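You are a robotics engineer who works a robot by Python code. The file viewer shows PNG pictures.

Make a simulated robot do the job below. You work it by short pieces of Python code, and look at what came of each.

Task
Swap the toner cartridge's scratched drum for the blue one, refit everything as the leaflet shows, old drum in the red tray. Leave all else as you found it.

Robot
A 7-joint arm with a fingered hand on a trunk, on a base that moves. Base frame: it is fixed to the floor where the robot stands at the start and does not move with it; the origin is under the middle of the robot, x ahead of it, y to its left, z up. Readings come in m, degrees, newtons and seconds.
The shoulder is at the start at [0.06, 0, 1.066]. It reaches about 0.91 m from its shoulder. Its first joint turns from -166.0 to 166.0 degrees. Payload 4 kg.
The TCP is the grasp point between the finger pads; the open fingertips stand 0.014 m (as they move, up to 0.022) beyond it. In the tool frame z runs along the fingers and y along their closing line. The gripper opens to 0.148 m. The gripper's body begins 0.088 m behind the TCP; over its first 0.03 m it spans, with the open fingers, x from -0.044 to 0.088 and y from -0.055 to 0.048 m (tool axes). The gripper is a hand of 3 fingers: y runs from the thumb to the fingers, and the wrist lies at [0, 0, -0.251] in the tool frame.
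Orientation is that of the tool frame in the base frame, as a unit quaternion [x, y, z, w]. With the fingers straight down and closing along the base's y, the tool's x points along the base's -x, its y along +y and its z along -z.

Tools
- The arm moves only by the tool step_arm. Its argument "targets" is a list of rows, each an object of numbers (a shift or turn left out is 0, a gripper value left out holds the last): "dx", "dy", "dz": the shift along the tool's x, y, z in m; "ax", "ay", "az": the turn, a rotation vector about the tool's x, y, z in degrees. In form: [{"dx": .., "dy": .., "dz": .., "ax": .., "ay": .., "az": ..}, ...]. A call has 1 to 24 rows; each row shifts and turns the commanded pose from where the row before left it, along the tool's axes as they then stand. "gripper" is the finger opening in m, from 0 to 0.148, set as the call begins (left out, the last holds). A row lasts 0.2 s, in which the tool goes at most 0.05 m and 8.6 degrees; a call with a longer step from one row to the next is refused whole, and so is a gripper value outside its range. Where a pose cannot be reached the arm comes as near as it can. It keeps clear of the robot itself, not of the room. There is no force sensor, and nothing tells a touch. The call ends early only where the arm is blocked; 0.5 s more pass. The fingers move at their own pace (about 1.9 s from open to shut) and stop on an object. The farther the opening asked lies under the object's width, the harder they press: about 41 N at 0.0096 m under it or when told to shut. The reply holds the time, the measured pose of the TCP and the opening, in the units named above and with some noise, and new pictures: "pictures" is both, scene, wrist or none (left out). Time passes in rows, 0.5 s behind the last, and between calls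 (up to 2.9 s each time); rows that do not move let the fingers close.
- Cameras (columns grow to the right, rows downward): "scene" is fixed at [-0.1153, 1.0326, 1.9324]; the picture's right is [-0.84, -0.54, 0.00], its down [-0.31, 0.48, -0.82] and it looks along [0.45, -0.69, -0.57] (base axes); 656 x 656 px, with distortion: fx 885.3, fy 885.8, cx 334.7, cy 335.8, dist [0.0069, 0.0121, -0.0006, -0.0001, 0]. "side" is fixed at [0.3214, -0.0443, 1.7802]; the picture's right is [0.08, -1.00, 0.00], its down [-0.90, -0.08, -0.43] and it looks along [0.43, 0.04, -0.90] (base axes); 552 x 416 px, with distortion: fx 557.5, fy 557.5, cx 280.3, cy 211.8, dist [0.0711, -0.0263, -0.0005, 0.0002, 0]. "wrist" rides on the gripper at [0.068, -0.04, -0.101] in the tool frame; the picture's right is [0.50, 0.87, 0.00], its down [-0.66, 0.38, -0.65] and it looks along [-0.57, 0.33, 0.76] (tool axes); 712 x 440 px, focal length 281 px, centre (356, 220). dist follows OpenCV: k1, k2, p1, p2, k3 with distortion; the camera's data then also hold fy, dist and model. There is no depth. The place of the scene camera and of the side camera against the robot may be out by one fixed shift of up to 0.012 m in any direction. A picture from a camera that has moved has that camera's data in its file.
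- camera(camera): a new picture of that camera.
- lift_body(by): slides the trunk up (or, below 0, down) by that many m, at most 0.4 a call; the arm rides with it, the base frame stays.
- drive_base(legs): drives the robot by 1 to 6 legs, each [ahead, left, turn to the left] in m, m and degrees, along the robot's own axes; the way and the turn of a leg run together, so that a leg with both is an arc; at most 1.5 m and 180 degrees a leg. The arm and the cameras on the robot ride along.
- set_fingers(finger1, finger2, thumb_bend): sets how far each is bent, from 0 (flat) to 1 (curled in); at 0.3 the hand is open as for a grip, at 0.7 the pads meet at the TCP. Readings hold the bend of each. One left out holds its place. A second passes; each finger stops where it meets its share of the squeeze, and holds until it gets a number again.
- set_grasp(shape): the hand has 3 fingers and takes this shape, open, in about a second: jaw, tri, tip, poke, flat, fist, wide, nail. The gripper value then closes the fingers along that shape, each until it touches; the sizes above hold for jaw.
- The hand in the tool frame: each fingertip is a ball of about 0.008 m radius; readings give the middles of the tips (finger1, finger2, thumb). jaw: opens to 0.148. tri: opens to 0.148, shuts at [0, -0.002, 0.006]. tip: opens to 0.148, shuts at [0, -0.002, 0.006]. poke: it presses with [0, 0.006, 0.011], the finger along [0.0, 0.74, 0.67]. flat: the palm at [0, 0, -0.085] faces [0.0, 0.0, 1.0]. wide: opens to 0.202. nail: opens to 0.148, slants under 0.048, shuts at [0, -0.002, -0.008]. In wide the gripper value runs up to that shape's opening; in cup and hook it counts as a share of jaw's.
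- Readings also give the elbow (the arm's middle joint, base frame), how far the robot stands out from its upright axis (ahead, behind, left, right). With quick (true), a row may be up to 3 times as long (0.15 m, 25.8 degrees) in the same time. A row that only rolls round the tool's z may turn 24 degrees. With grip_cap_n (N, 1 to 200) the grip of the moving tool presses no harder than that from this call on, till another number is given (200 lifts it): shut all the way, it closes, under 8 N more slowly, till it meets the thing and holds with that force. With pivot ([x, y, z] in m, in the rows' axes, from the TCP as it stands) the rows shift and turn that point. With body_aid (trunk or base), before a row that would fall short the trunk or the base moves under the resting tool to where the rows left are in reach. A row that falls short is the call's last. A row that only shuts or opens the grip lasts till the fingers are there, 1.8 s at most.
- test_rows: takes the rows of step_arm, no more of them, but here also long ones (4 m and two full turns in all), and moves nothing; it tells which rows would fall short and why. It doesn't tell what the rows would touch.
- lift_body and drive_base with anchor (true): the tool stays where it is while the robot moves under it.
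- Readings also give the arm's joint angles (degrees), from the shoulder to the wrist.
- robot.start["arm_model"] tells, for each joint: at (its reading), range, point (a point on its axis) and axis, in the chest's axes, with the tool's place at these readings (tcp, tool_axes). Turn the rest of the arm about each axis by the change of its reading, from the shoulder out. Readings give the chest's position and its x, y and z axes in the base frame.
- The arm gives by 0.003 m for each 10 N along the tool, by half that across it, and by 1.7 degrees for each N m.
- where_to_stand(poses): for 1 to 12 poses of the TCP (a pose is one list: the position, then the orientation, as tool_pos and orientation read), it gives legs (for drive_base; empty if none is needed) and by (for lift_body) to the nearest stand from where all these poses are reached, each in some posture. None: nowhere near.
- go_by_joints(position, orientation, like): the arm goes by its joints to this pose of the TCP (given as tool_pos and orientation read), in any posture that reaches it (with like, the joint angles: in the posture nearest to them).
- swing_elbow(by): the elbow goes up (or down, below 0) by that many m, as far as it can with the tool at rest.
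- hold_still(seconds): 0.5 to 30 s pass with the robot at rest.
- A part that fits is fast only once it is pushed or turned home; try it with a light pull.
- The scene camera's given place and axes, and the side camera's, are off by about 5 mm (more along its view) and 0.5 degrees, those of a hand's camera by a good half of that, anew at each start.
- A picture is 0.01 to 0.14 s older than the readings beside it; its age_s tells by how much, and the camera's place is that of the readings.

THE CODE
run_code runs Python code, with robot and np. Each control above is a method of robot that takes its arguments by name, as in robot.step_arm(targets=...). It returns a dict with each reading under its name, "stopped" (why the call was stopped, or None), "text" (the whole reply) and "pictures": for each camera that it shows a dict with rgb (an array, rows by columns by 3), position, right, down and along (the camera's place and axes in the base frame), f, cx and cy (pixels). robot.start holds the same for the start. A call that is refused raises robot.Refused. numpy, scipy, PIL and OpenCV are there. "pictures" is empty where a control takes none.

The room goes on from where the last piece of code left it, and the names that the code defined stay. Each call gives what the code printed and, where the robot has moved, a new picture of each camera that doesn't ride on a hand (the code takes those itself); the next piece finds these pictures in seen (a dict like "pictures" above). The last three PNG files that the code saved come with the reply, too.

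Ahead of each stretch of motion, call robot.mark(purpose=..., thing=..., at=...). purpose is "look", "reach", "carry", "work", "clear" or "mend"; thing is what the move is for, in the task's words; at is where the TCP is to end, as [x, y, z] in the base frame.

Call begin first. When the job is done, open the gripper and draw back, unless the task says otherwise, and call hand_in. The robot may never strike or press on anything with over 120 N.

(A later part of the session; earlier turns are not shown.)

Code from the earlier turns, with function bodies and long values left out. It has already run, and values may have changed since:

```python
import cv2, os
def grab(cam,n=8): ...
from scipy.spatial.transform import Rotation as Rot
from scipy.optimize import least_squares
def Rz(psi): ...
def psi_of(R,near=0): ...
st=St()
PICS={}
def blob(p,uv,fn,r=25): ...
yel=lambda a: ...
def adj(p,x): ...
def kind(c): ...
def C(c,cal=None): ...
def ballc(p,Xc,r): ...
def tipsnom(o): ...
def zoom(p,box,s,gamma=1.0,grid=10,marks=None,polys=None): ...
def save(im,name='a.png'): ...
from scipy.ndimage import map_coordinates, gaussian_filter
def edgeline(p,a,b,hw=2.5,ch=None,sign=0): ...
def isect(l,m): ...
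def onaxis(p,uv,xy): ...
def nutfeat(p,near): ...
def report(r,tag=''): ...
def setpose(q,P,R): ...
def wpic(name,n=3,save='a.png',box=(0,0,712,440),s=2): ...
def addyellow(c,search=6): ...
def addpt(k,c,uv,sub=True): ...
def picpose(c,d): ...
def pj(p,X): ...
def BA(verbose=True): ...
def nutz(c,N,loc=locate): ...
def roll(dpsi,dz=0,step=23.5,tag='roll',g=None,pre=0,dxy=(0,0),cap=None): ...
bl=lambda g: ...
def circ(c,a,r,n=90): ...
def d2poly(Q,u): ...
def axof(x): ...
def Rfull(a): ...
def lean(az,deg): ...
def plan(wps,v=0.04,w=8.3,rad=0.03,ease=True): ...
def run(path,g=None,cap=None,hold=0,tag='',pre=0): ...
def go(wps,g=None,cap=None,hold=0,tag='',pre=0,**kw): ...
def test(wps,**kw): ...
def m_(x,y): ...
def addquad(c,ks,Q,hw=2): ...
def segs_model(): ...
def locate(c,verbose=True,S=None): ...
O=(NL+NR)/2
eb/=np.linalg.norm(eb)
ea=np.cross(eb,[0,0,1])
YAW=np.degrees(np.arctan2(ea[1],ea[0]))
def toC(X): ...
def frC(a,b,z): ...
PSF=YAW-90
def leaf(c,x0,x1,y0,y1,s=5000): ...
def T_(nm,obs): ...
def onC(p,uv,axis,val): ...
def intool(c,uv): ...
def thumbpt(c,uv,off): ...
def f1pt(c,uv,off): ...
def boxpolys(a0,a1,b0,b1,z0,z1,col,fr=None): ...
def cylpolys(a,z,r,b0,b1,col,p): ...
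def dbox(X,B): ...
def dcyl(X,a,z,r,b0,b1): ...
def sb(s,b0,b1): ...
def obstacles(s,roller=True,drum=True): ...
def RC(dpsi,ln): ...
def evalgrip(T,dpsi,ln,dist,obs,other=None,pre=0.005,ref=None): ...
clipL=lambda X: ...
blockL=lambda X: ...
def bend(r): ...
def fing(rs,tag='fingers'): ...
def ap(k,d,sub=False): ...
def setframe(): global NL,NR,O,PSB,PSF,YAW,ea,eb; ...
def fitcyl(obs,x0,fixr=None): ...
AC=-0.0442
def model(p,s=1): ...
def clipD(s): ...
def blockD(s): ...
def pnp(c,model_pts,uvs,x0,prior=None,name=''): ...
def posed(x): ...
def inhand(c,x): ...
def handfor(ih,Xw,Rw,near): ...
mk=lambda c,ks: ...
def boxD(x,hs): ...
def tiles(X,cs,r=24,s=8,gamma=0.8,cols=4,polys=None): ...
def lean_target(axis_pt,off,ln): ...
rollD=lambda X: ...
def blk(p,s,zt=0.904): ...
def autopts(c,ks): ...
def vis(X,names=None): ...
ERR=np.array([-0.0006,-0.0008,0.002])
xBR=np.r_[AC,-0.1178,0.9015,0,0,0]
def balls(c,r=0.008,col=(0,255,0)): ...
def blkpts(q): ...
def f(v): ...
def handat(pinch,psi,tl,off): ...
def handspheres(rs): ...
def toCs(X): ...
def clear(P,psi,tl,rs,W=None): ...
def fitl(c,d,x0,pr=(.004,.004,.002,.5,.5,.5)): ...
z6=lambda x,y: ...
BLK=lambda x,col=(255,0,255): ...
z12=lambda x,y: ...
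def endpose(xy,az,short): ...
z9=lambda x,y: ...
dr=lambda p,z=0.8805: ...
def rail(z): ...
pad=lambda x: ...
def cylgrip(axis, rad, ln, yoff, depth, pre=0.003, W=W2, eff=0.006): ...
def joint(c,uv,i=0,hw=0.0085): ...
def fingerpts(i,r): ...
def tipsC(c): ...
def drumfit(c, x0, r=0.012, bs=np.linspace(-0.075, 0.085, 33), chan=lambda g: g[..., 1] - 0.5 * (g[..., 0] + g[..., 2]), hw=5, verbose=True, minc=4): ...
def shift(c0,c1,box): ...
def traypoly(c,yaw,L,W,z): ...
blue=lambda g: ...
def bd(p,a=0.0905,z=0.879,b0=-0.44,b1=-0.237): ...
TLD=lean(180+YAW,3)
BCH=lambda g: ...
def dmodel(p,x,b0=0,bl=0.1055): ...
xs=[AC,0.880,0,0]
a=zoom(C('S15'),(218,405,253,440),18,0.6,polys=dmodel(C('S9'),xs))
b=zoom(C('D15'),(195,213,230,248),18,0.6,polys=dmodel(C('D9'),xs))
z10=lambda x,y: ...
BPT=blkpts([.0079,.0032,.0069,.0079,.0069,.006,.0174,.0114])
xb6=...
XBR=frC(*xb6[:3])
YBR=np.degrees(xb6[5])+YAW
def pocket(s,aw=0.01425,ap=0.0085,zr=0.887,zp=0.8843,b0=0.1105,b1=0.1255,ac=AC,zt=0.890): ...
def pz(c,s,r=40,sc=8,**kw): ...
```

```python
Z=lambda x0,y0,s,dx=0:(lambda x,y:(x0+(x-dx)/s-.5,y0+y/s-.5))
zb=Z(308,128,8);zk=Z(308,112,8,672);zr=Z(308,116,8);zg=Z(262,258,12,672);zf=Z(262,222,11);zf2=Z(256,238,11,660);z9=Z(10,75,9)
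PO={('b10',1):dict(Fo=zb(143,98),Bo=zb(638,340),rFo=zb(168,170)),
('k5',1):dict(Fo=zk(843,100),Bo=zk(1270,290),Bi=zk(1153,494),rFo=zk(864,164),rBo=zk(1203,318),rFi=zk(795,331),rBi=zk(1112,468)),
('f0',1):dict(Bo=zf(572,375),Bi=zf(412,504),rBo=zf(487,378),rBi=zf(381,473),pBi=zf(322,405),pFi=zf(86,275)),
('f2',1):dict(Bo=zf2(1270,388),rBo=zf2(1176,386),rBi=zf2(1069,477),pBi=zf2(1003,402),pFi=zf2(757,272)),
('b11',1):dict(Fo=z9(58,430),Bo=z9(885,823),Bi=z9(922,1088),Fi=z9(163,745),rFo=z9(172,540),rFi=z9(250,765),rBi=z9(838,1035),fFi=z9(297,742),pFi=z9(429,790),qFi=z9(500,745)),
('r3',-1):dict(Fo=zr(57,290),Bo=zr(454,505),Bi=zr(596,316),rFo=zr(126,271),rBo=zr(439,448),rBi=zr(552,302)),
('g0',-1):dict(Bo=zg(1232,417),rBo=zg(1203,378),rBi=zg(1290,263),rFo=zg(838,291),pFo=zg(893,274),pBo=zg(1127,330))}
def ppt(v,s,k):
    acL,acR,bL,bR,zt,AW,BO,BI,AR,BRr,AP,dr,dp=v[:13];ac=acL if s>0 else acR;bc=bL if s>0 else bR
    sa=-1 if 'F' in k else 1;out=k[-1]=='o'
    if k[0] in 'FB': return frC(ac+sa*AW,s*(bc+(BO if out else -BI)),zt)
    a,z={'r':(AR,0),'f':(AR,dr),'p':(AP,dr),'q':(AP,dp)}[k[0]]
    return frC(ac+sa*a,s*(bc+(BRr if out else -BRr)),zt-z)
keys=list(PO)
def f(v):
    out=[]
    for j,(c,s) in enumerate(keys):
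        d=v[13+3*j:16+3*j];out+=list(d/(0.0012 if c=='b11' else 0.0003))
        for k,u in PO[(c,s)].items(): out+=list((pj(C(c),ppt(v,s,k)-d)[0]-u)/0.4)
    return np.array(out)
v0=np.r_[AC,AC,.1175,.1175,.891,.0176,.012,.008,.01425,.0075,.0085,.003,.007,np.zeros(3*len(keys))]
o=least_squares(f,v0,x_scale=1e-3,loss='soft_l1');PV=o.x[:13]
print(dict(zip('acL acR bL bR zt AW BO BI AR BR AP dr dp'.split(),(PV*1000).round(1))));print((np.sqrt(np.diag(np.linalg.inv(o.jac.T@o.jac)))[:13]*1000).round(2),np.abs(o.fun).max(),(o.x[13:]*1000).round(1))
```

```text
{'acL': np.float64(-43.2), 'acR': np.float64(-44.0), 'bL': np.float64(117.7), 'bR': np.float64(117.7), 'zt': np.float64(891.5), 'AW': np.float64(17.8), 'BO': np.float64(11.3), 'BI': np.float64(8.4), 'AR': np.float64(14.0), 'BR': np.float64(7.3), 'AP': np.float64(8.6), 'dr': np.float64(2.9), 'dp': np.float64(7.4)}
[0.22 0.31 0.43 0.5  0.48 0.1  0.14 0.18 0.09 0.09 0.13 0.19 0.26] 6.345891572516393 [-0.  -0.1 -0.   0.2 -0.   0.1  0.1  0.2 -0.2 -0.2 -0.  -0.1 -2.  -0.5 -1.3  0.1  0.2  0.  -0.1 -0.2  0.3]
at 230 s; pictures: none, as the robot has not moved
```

```python
def blockgrip(X,yaw,depth=0.002,da=0.0085): return X+Rz(yaw)@[da,0,0.006-depth]
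GB=blockgrip(np.r_[XBR[:2],0.8776],YBR);TLg=lean(180+YBR,2)
robot.mark(purpose='clear',thing='blue drum',at=(st.P+[-0.005,0,0.04]).tolist())
W_=[(st.P+[-0.0025,0,0.006],PSF,0.008,TLD),(st.P+[-0.005,0,0.066],PSF,0.022,TLD),(GB+[-0.015,0.01,0.068],YBR-90,0.045,TLg),(GB+[0,0,0.019]-ERR,YBR-90,0.022,TLg)]
pa=plan(W_,rad=0.025);print(pa[:,2].round(3))
run(pa[:3],tag='out')
robot.mark(purpose='reach',thing='right bearing block',at=GB.tolist())
run(pa[3:],g=0.022,cap=8,tag='over right block')
fing([0.0125,0.0125,0.027])
wpic('i0')
x0=np.r_[xb6[:2],0.8776,0,0,xb6[5]]
save(zoom(C('i0'),(305,135,385,215),12,0.9,polys=BLK(x0)),'b.png')
```

```text
[0.887 0.905 0.927 0.949 0.95  0.95  0.95  0.948 0.929 0.909 0.899]
out (3 rows) t 230.6 stop None P [0.687  0.0003 0.9299] psi -85.52 tilt [3.05 0.32] err mm [ 0.6 -1.7  3.2] fk err [ 0.3 -1.5  4.1] open 0.0485
   J [-51.5, 11.8, -22.8, 125.8, 5.2, 40.7, 21.0] tips [[0.0478, 0.0297, 0.0061], [-0.0486, 0.0303, 0.0061], [0.0003, -0.0114, 0.0048]] chest z 1.0681
over right block (8 rows) t 232.7 stop None P [ 0.8072 -0.1794  0.9008] psi -76.86 tilt [1.87 0.56] err mm [ 0.4 -0.6  2.2] fk err [ 0.8 -0.4  3.2] open 0.0211
   J [-19.8, 26.6, -24.8, 111.2, 16.6, 43.8, -27.4] tips [[0.0157, 0.0109, 0.007], [-0.0161, 0.0096, 0.0053], [-0.0002, -0.0187, 0.0065]] chest z 1.0681
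fingers t 233.6 stop None P [ 0.8073 -0.1792  0.9009] psi -76.86 tilt [1.9  0.56] err mm [ 0.5 -0.4  2.3] fk err [ 1.  -0.6  3.9] open 0.022
   J [-19.8, 26.5, -24.8, 111.2, 16.5, 43.8, -27.3] tips [[0.0123, 0.007, 0.0061], [-0.0118, 0.0078, 0.0065], [-0.0001, -0.0286, 0.0058]] chest z 1.0681
   bend [0.67, 0.67, 0.59] r [14.1518 14.1188 28.6   ] asked [12.5 12.5 27. ]
at 234 s; pictures: scene, side, a.png, b.png
```

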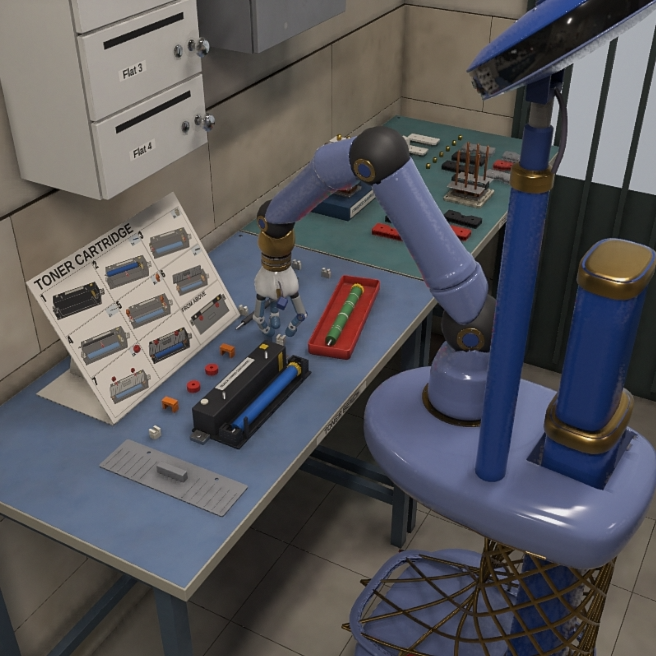

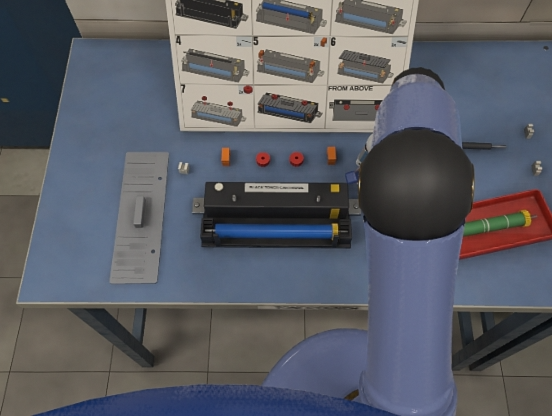

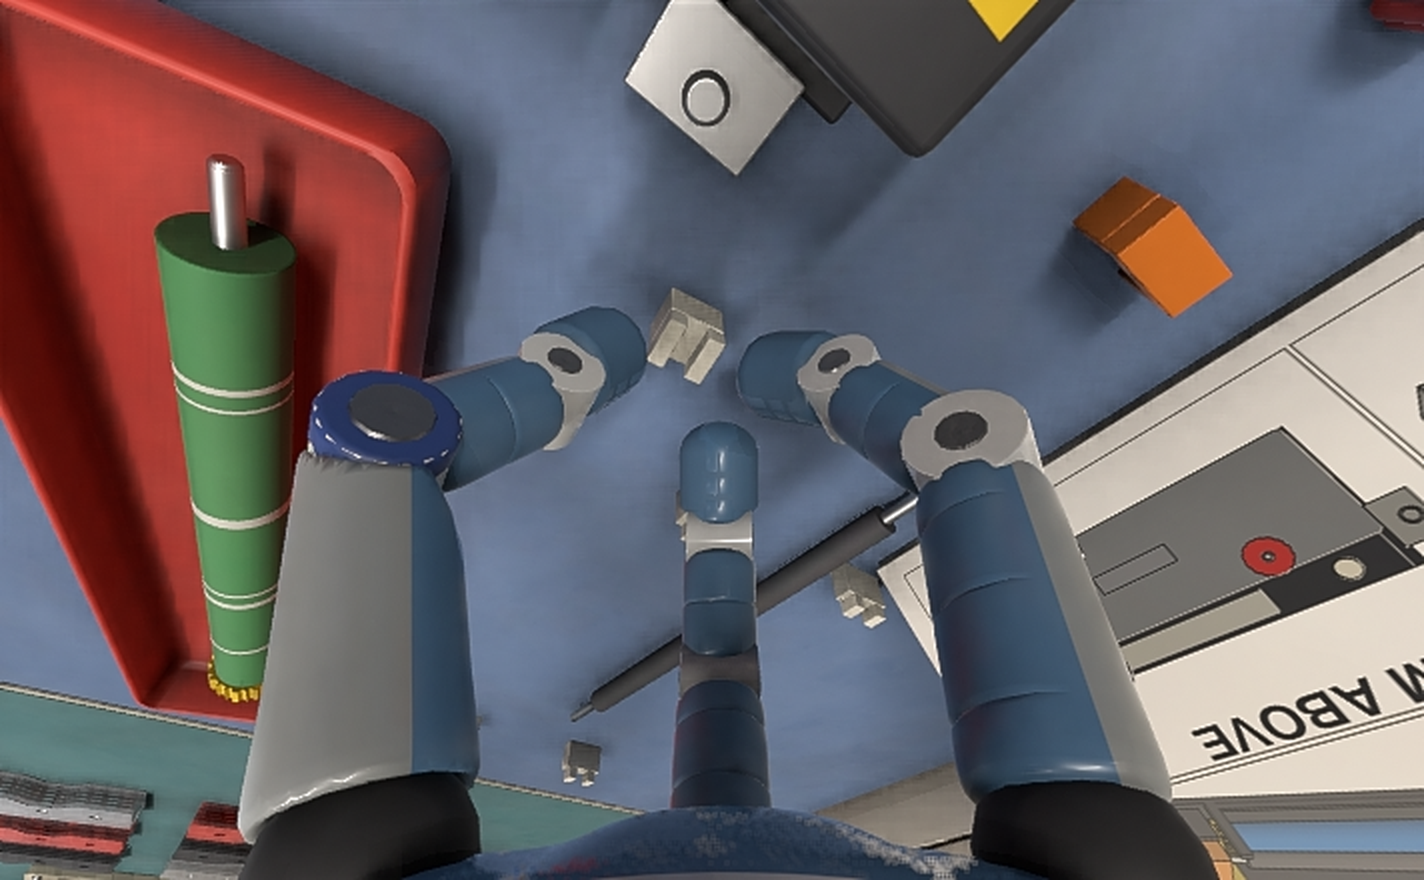

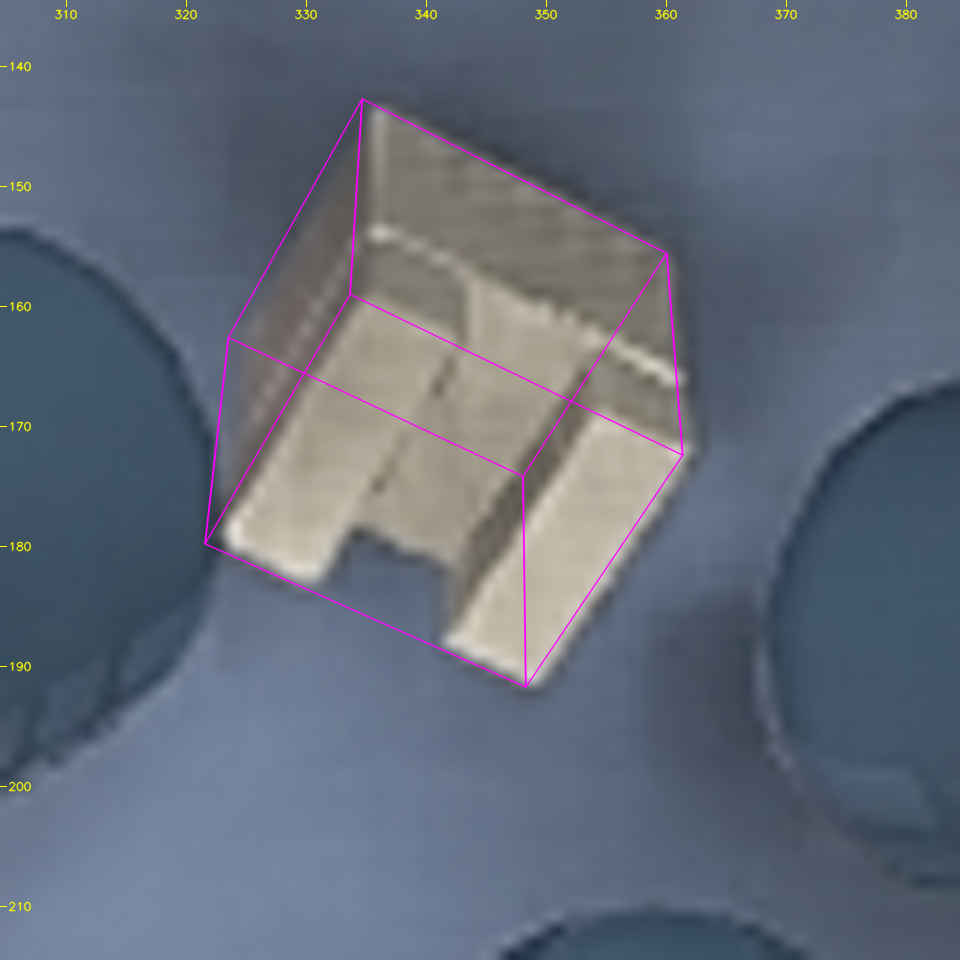

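```python
A1,A0,B1,HB_=.00795,.0032,.0069,.0177
def blkedges():
    E_=[]
    for a0,a1 in ((-A1,-A0),(A0,A1)):
        E_+=[((a0,-B1,0),(a1,-B1,0),(0,1,0)),((a0,B1,0),(a1,B1,0),(0,-1,0)),((a0,-B1,0),(a0,B1,0),(1,0,0)),((a1,-B1,0),(a1,B1,0),(-1,0,0))]
    E_+=[((-A1,B1,-HB_),(A1,B1,-HB_),(0,0,1)),((A1,B1,-HB_),(A1,B1,0),(-1,0,0)),((-A1,-B1,-HB_),(-A1,B1,-HB_),(0,0,1)),((-A0,-B1,-.006),(A0*0.6,-B1,-.006),(0,1,0))]
    return E_
def edgefit(c,x0,E_,prior,okc,chan=lambda g:g[...,0],hws=(3,2,1.2),step=0.0006,mg=5,name='',show=None):
    p=C(c);rgb=PICS[c]['rgb'].astype(np.float32);g=chan(rgb);X=[];T=[];N=[]
    for a,b,n in E_:
        a,b,n=map(np.array,(a,b,n));L=np.linalg.norm(b-a)
        for s in np.arange(0.0009,L-0.0008,step): X.append(a+(b-a)*s/L);T.append((b-a)/L);N.append(n)
    X,T,N=map(np.array,(X,T,N));x=np.array(x0,float)
    def P_(x,M): Y=Rot.from_rotvec(x[3:]).apply(M)+x[:3];return pj(p,O+np.outer(Y[:,0],ea)+np.outer(Y[:,1],eb)+np.outer(Y[:,2],[0,0,1]))
    for w in hws:
        U=P_(x,X);t=P_(x,X+T*1e-4)-U;t/=np.linalg.norm(t,axis=1,keepdims=True);n=np.c_[-t[:,1],t[:,0]];n*=np.sign(((P_(x,X+N*1e-4)-U)*n).sum(1))[:,None]
        oo=np.arange(-w-2,w+2.01,0.1);Z_=(U[:,None]+oo[None,:,None]*n[:,None]).astype(np.float32);v=cv2.remap(g,Z_[...,0],Z_[...,1],cv2.INTER_CUBIC)
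        dv=np.gradient(gaussian_filter(v,(0,4)),axis=1)*10;i=20+dv[:,20:-20].argmax(1);M=U+oo[i][:,None]*n
        I=(M+1.6*n).astype(np.float32);col=cv2.remap(rgb,I[None,:,0],I[None,:,1],cv2.INTER_LINEAR)[0]
        ok=(dv[np.arange(len(i)),i]>mg)&(i>20)&(i<len(oo)-21)&okc(col)
        r=least_squares(lambda x:np.r_[((P_(x,X[ok])-M[ok])*n[ok]).sum(1)/0.5,(x-x0)/prior],x,x_scale=[1e-3]*3+[.02]*3,loss='cauchy');x=r.x
    print(name,c,'pos',(x[:3]*1000).round(1),'rot',np.degrees(x[3:]).round(1),'n',ok.sum(),'/',len(ok),'res',np.median(np.abs(r.fun[:-6]*.5)).round(2))
    return x,M[ok]
white=lambda col:(col[:,0]>col[:,2]*1.02)&(col[:,0]>60)
BLK=lambda x,col=(255,0,255):boxpolys(-A1,A1,-B1,B1,-HB_,0,col,posed(x))
def blkfit(c,x0,prior=(.003,.003,.0005,.1,.1,.1),save_=None,extra=[],**kw):
    x,M=edgefit(c,x0,blkedges(),np.array(prior),white,name='block',**kw)
    if save_:
        u=pj(C(c),posed(x)(0,0,-0.006))[0].astype(int);save(zoom(C(c),(u[0]-45,u[1]-45,u[0]+45,u[1]+45),11,0.7,polys=BLK(x)+extra,marks=[(m,(0,255,0)) for m in M[::2]]),save_)
    return x
xi0=blkfit('i0',x0,(.003,.003,.0003,.01,.01,.1))
GB=blockgrip(frC(*xi0[:3]),np.degrees(xi0[5])+YAW);Ei=PICS['i0']['P']-st.P;print(Ei)
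go([(GB-Ei,np.degrees(xi0[5])+YAW-90-0.15,0.01,TLg)],tag='down on block')
wpic('i1',save=None);xi1=blkfit('i1',xi0,(.003,.003,.0003,.01,.01,.1));print(inhand('i1',xi1)[0]*1000)
fing([0.004,0.004,0.0195])
wpic('i2',save=None);xi2=blkfit('i2',xi1,save_='b.png');print(inhand('i2',xi2)[0]*1000)
```

```text
block i0 pos [  40.3 -190.7  876.1] rot [-0.8 -0.2  8.5] n 181 / 186 res 0.11
[ 0.0005 -0.0004  0.0023]
down on block (3 rows) t 234.6 stop None P [ 0.8084 -0.1801  0.8796] psi -76.84 tilt [1.87 0.51] err mm [ 1.8 -0.6  1.9] fk err [ 2.3 -0.5  4.5] open 0.0225
   J [-20.0, 29.1, -25.3, 111.8, 19.3, 41.2, -29.8] tips [[0.0123, 0.007, 0.0061], [-0.0118, 0.0078, 0.0065], [-0.0001, -0.0286, 0.0058]] chest z 1.0676
block i1 pos [  40.5 -190.2  876.1] rot [-0.8 -0.1  8.1] n 167 / 186 res 0.1
[ 1.0249 -9.6204  3.2239]
fingers t 235.8 stop None P [ 0.8079 -0.1806  0.8814] psi -76.86 tilt [1.87 0.47] err mm [ 1.2 -1.1  3.6] fk err [ 1.  -0.7  4. ] open 0.0135
   J [-20.0, 29.1, -25.3, 111.9, 19.2, 41.3, -29.7] tips [[0.0068, 0.0043, 0.0047], [-0.0073, 0.0046, 0.0055], [0.0, -0.0228, 0.0068]] chest z 1.0676
   bend [0.7, 0.7, 0.63] r [ 8.0388  8.6218 22.8   ] asked [ 4.   4.  19.5]
block i2 pos [  40.9 -191.5  876.7] rot [-0.4 -1.3  9.7] n 142 / 186 res 0.12
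[-0.0145 -8.7522  4.3456]
at 236 s; pictures: scene, side, b.png
```

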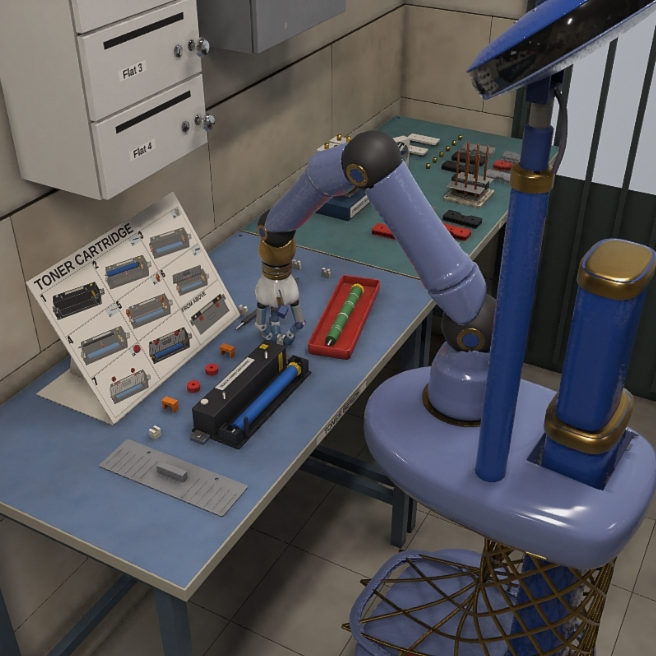

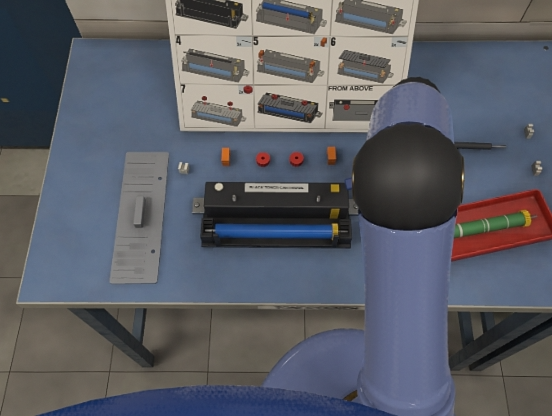

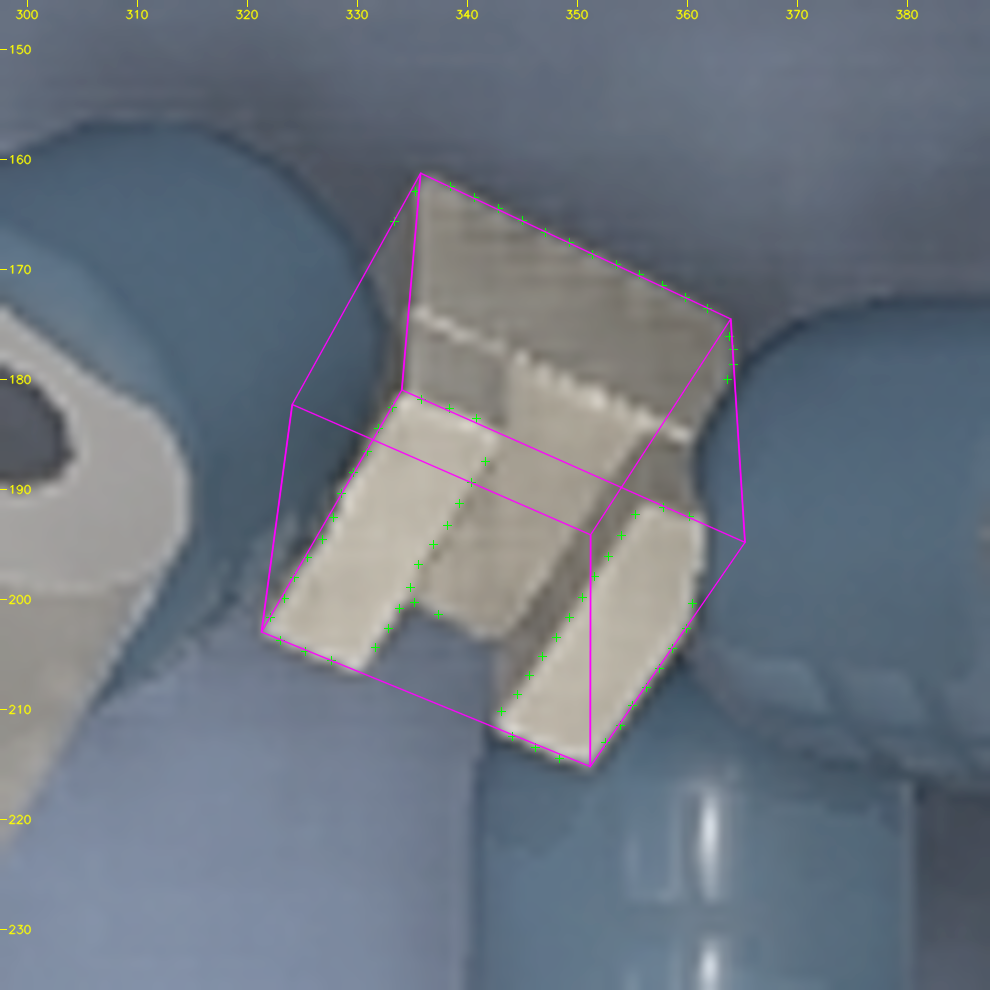

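```python
for c,x in (('b0',xBR),('b1',xBR),('b7',np.r_[-0.0432,0.1177,0.902,0,0,0])): blkfit(c,x,(.003,.003,.0003,.01,.01,.1))
ih=inhand('i2',xi2)
def blocktarget(s,ztop,tilt=0,db=0,da=0):
    # tilt: top leans outward by that many degrees; the middle of the bottom face stays at (da,db)
    Rw=Rz(YAW)@Rot.from_rotvec([-s*tilt,0,0],degrees=True).as_matrix()
    bot=frC((PV[0] if s>0 else PV[1])+da,s*0.1177+db,ztop-HB_);return bot+Rw@[0,0,HB_],Rw
Xw,Rw=blocktarget(-1,0.9135,3);P_,ps,tl=handfor(ih,Xw,Rw,PSF);print(P_,ps,tl)
robot.mark(purpose='carry',thing='right bearing block',at=(P_-[0,0,0.011]).tolist())
P0=st.P.copy()
go([(P0+[0,0,0.03],st.psi,0.012,TLg),(frC(AC+0.012,-0.172,0.926),ps,0.028,tl),(P_+[0,0,0.007]-ERR,ps,0.02,tl),(P_-ERR,ps,0.008,tl)],rad=0.02,tag='block over pocket')
wpic('i3');locate('i3')
def predict(c,ih): q=PICS[c];return np.r_[toC(q['P']+q['R']@ih[0]),Rot.from_matrix(Rz(-YAW)@q['R']@ih[1]).as_rotvec()]
PK=lambda s:pocket(s,aw=.014,ap=.0086,zr=.8886,b0=.1104,b1=.125,ac=PV[0] if s>0 else PV[1],zt=.8915)[1:]
xi3=blkfit('i3',predict('i3',ih),save_='b.png',extra=PK(-1));print(inhand('i3',xi3)[0]*1000)
```

```text
block b0 pos [ -43.9 -118.6  900.5] rot [-0.7 -1.3  0.9] n 157 / 186 res 0.19
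block b1 pos [ -43.7 -119.   900.1] rot [-1.  -1.9  0.3] n 155 / 186 res 0.11
block b7 pos [-42.8 117.6 902.1] rot [-2.4 -0.3 -0.3] n 152 / 186 res 0.12
[ 0.7178 -0.1164  0.9179] -86.59691814132445 [ 3.5713 -0.3929]
block over pocket (10 rows) t 238.0 stop None P [ 0.7202 -0.1173  0.9188] psi -86.53 tilt [0.42 3.5 ] err mm [ 1.8 -1.8  2.9] fk err [ 1.4 -0.9  4.5] open 0.0135
   J [-31.8, 13.3, -26.5, 126.7, 14.2, 41.5, -8.1] tips [[0.0083, 0.0036, 0.0055], [-0.0068, 0.0042, 0.0048], [0.0004, -0.0249, 0.0073]] chest z 1.0676
  located i3 [ 0.7191 -0.1166  0.9191] [-1.1  0.7  0.2] n 45 med res 0.07 cmd err [ 0.7 -1.   3.2]
block i3 pos [ -44.  -118.1  915. ] rot [ 1.7 -1.4  3. ] n 145 / 186 res 0.19
[  0.8433 -10.0853   4.0341]
at 238 s; pictures: scene, side, a.png, b.png
```

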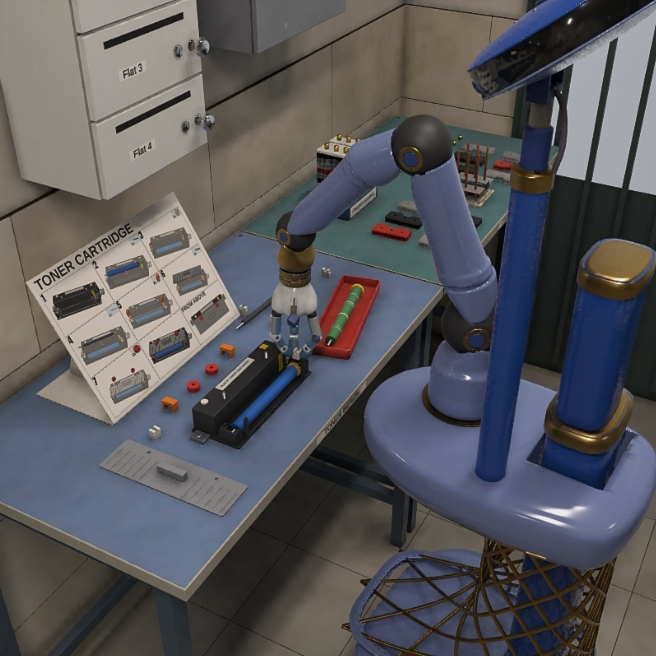

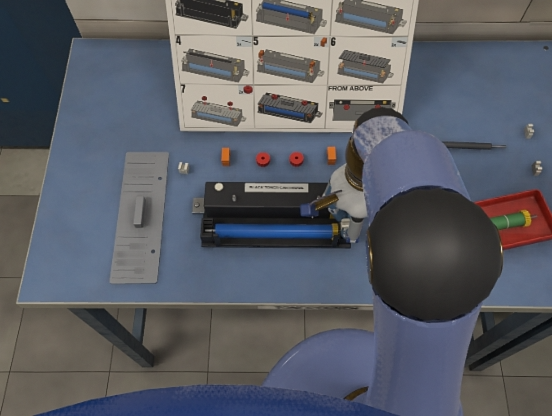

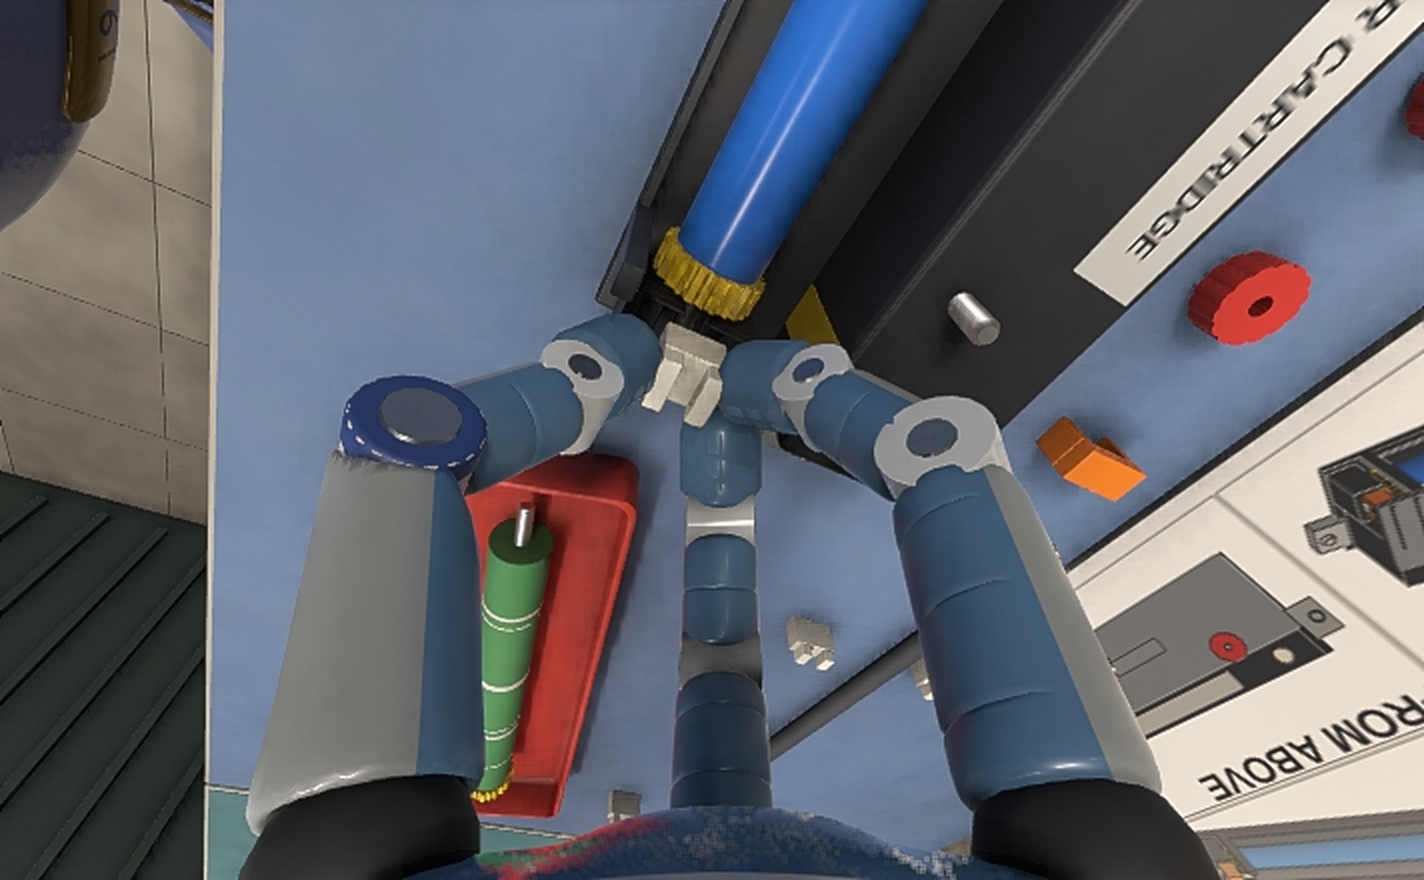

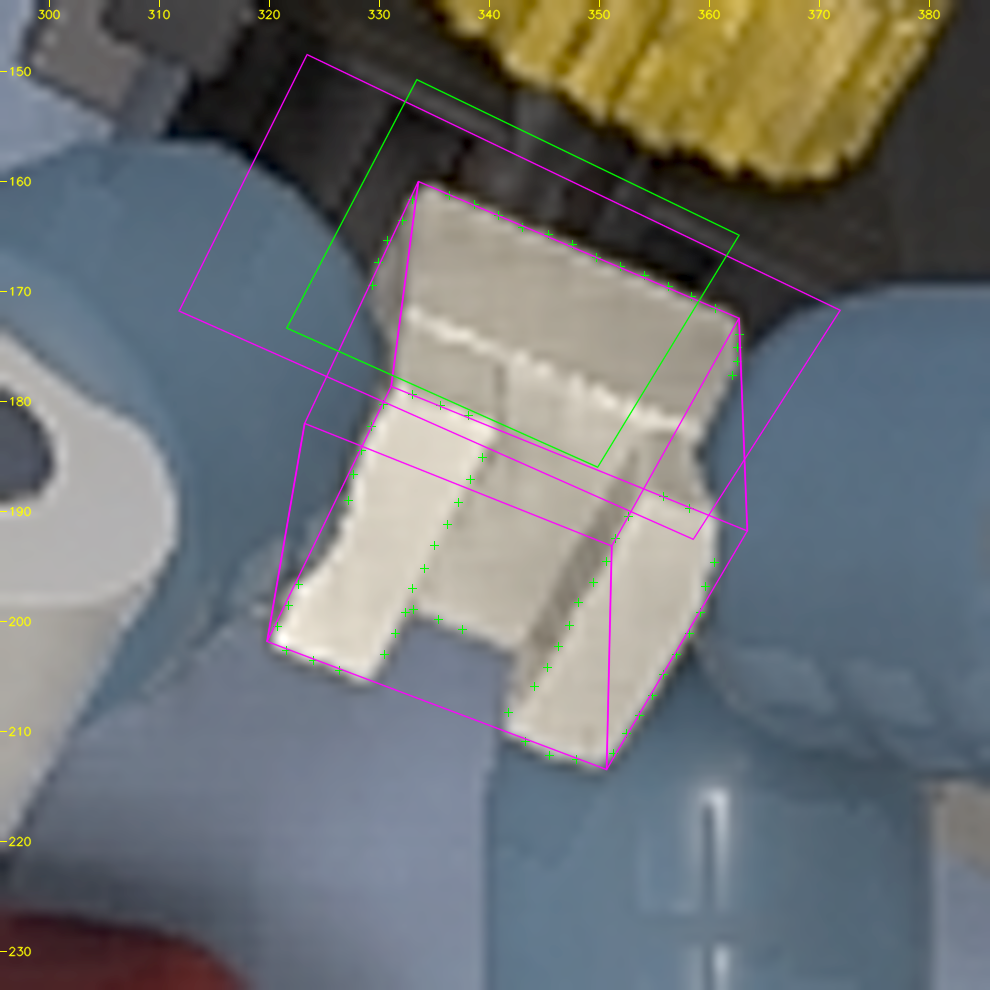

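```python
def corrected(c,x,dX,drot):
    # command that shifts the held part by dX (cartridge frame) and turns it by drot (deg, cartridge axes) about its point x[:3]
    q=PICS[c];Rd=Rz(YAW)@Rot.from_rotvec(drot,degrees=True).as_matrix()@Rz(-YAW);Xw=frC(*x[:3]);sh=ea*dX[0]+eb*dX[1]+[0,0,dX[2]]
    P=st.P+(Rd@(q['P']-Xw)-(q['P']-Xw))+sh;R=Rd@st.R
    z=-R[:,2];ax=np.cross([0,0,1],z);s=np.linalg.norm(ax);tv=ax/max(s,1e-12)*np.degrees(np.arctan2(s,z[2]))
    return P,psi_of(Rot.from_rotvec(tv,degrees=True).as_matrix().T@R,st.psi),tv[:2]
P_,ps,tl=corrected('i3',xi3,[0.0002,-0.0004,-0.003],[0,0,-2.5]);print(P_-st.P,ps,tl)
go([(P_,ps,0.003,tl),(P_+[0,0,-0.006],ps,0.002,tl)],rad=0.001,tag='into recess')
wpic('i4',save=None);locate('i4');ih=inhand('i3',xi3)
xi4=blkfit('i4',predict('i4',ih),save_='b.png',extra=PK(-1));print(inhand('i4',xi4)[0]*1000)
```

```text
[ 0.0002 -0.0008 -0.003 ] -89.09691814132447 [ 3.5508 -0.5483]
into recess (6 rows) t 239.3 stop None P [ 0.7199 -0.1175  0.9099] psi -88.79 tilt [0.47 3.52] err mm [ 1.3 -1.1  3. ] fk err [ 1.4 -0.8  4.6] open 0.0135
   J [-31.5, 14.4, -26.4, 127.3, 15.4, 39.9, -7.0] tips [[0.0083, 0.0036, 0.0055], [-0.0068, 0.0042, 0.0048], [0.0004, -0.0249, 0.0073]] chest z 1.0676
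  located i4 [ 0.7193 -0.1174  0.9102] [-0.6  0.1  0.3] n 50 med res 0.09 cmd err [ 0.7 -1.   3.3]
block i4 pos [ -43.8 -118.5  906.1] rot [ 0.2 -1.3  0.6] n 145 / 186 res 0.22
[  0.8331 -10.0591   4.0312]
at 239 s; pictures: scene, side, b.png
```

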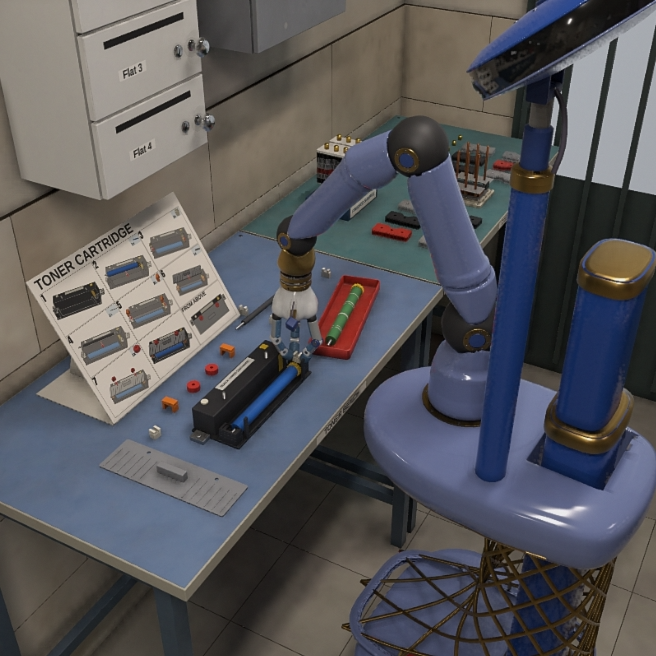

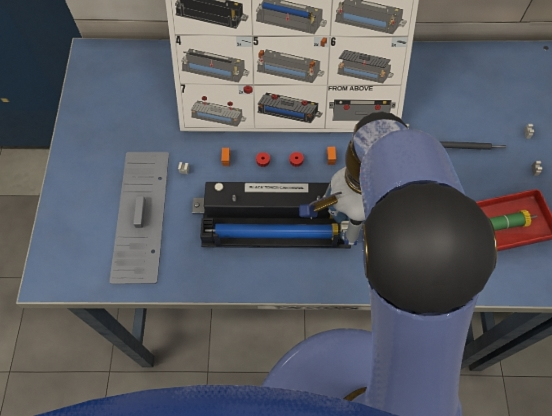

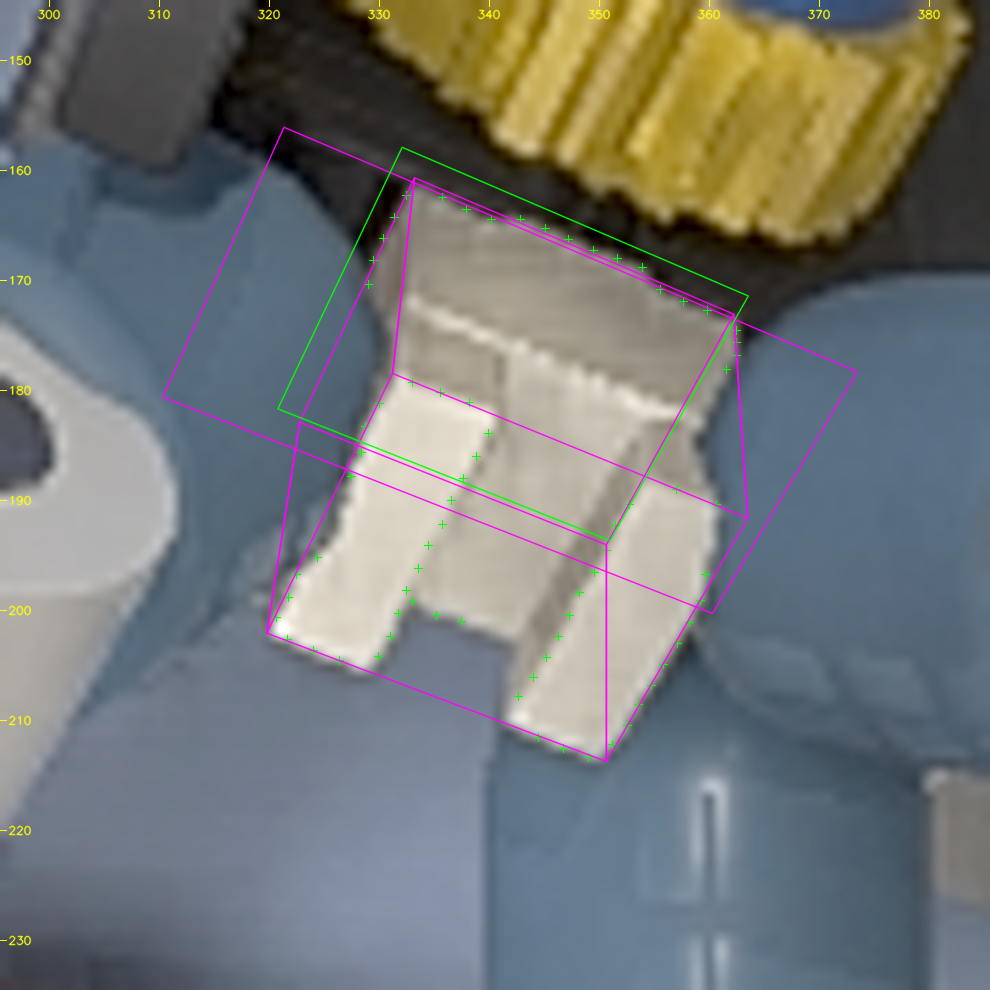

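```python
P_,ps,tl=corrected('i4',xi4,[0.0,0.0002,-0.0042],[-0.7,0,0])
go([(P_,ps,0.002,tl)],tag='seat')
wpic('i5',save=None);locate('i5')
xi5=blkfit('i5',predict('i5',ih),save_='b.png',extra=PK(-1));print(inhand('i5',xi5)[0]*1000)
```

```text
seat (3 rows) t 240.3 stop None P [ 0.7184 -0.1175  0.9077] psi -88.73 tilt [0.35 2.88] err mm [-0.2 -1.3  5. ] fk err [ 1.7 -0.9  6.7] open 0.0132
   J [-32.0, 14.9, -26.5, 127.1, 14.8, 39.8, -6.1] tips [[0.0083, 0.0036, 0.0055], [-0.0068, 0.0042, 0.0048], [-0.0004, -0.0245, 0.0065]] chest z 1.0677
  located i5 [ 0.7189 -0.1173  0.9086] [0.4 0.2 0.8] n 50 med res 0.08 cmd err [ 0.3 -1.1  5.8]
block i5 pos [ -44.1 -118.3  904.8] rot [ 0.2 -1.   1.1] n 127 / 186 res 0.2
[ 1.0164 -9.9316  3.6925]
at 240 s; pictures: scene, side, b.png
```

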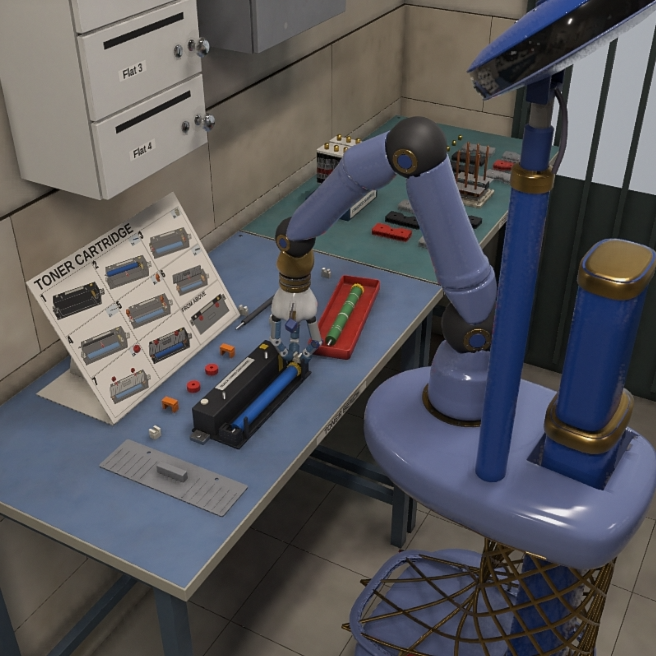

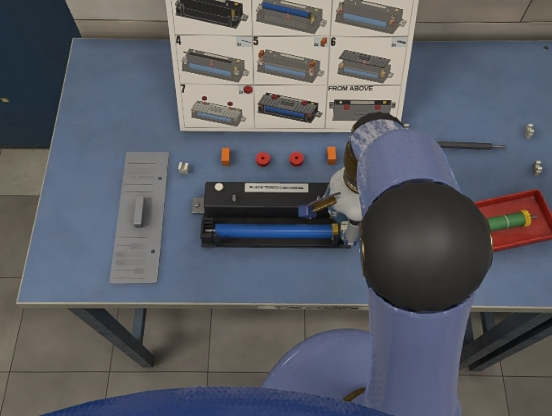

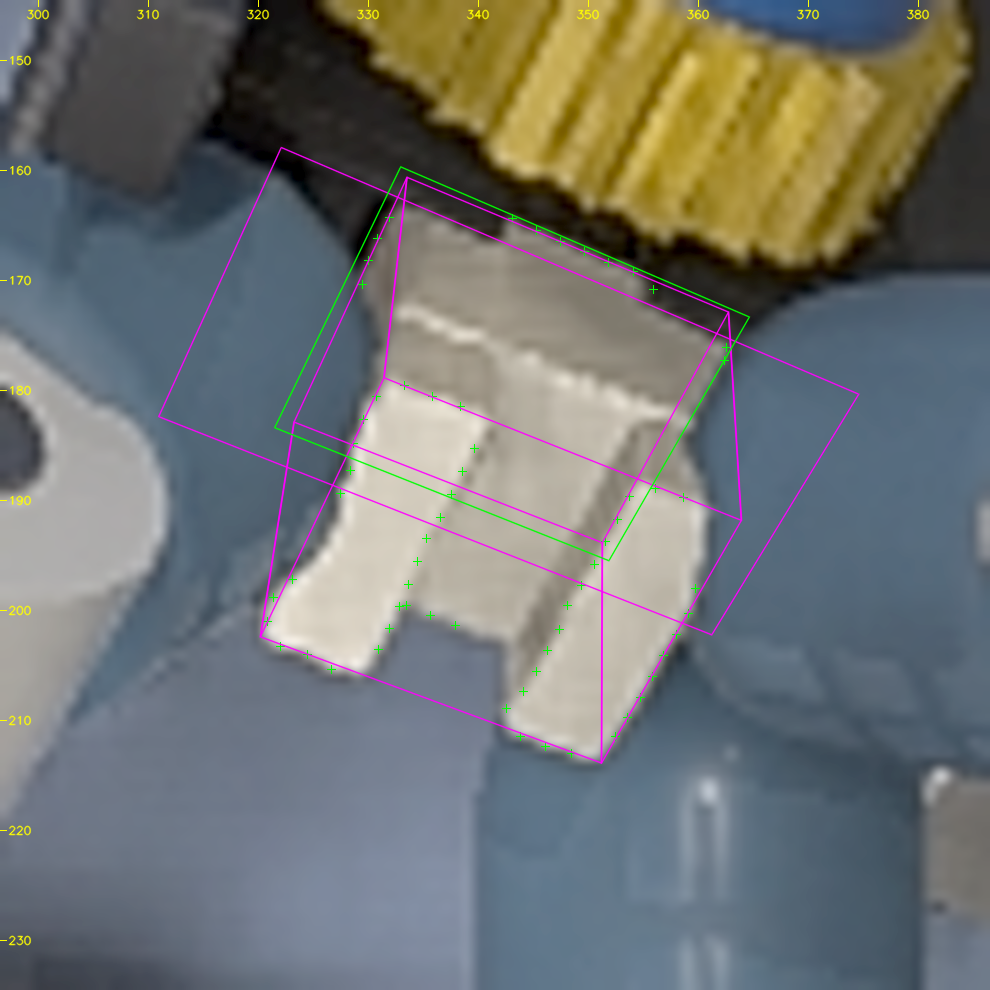

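```python
go([(st.P+[0,0,0.0024]-ea*0.0004,st.psi,0.003,st.tl),(st.P+[0,0,0.0018]-ea*0.0008,st.psi,0.001,st.tl)],rad=0.0001,tag='ease forward')
wpic('i6',save=None);locate('i6');xi6=blkfit('i6',predict('i6',ih))
fing([0.0125,0.0125,0.028])
wpic('i7',save=None);locate('i7')
xi7=blkfit('i7',np.r_[-0.044,-0.1177,0.902,0,0,0],(.003,.003,.002,.1,.1,.1),save_='b.png',extra=PK(-1),hws=(4,3,2,1.2))
save(np.hstack([zoom(C('i6'),(315,150,375,220),10,0.6),zoom(C('i7'),(315,150,375,220),10,0.6)]),'a.png')
```

```text
ease forward (2 rows) t 240.8 stop None P [ 0.7183 -0.1177  0.9079] psi -88.76 tilt [0.31 2.82] err mm [ 0.5 -1.5  3.4] fk err [ 1.4 -0.7  3. ] open 0.0138
   J [-32.1, 14.8, -26.5, 127.2, 14.6, 39.9, -6.0] tips [[0.008, 0.0038, 0.0044], [-0.0068, 0.0042, 0.0048], [0.0001, -0.024, 0.0069]] chest z 1.0655
  located i6 [ 0.7186 -0.1175  0.9089] [0.3 0.2 1. ] n 50 med res 0.08 cmd err [ 0.7 -1.3  4.4]
block i6 pos [ -44.4 -118.4  905.1] rot [ 0.6 -1.1  1. ] n 131 / 186 res 0.19
fingers t 242.1 stop None P [ 0.7182 -0.1171  0.9082] psi -88.64 tilt [0.49 2.89] err mm [ 0.4 -0.9  3.6] fk err [ 1.2 -1.3  3. ] open 0.0212
   J [-32.0, 14.6, -26.5, 127.5, 14.7, 39.5, -6.2] tips [[0.0101, 0.0049, 0.0055], [-0.0106, 0.0069, 0.0051], [0.0005, -0.0298, 0.0075]] chest z 1.0656
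   bend [0.68, 0.68, 0.59] r [11.1966 12.6296 29.8   ] asked [12.5 12.5 28. ]
  located i7 [ 0.7174 -0.1176  0.9086] [-0.8 -0.5  0.4] n 45 med res 0.08 cmd err [-0.4 -1.4  4.1]
block i7 pos [ -44.9 -117.9  902.5] rot [-2.  -2.5  2.9] n 162 / 186 res 0.21
at 242 s; pictures: scene, side, b.png, a.png
```

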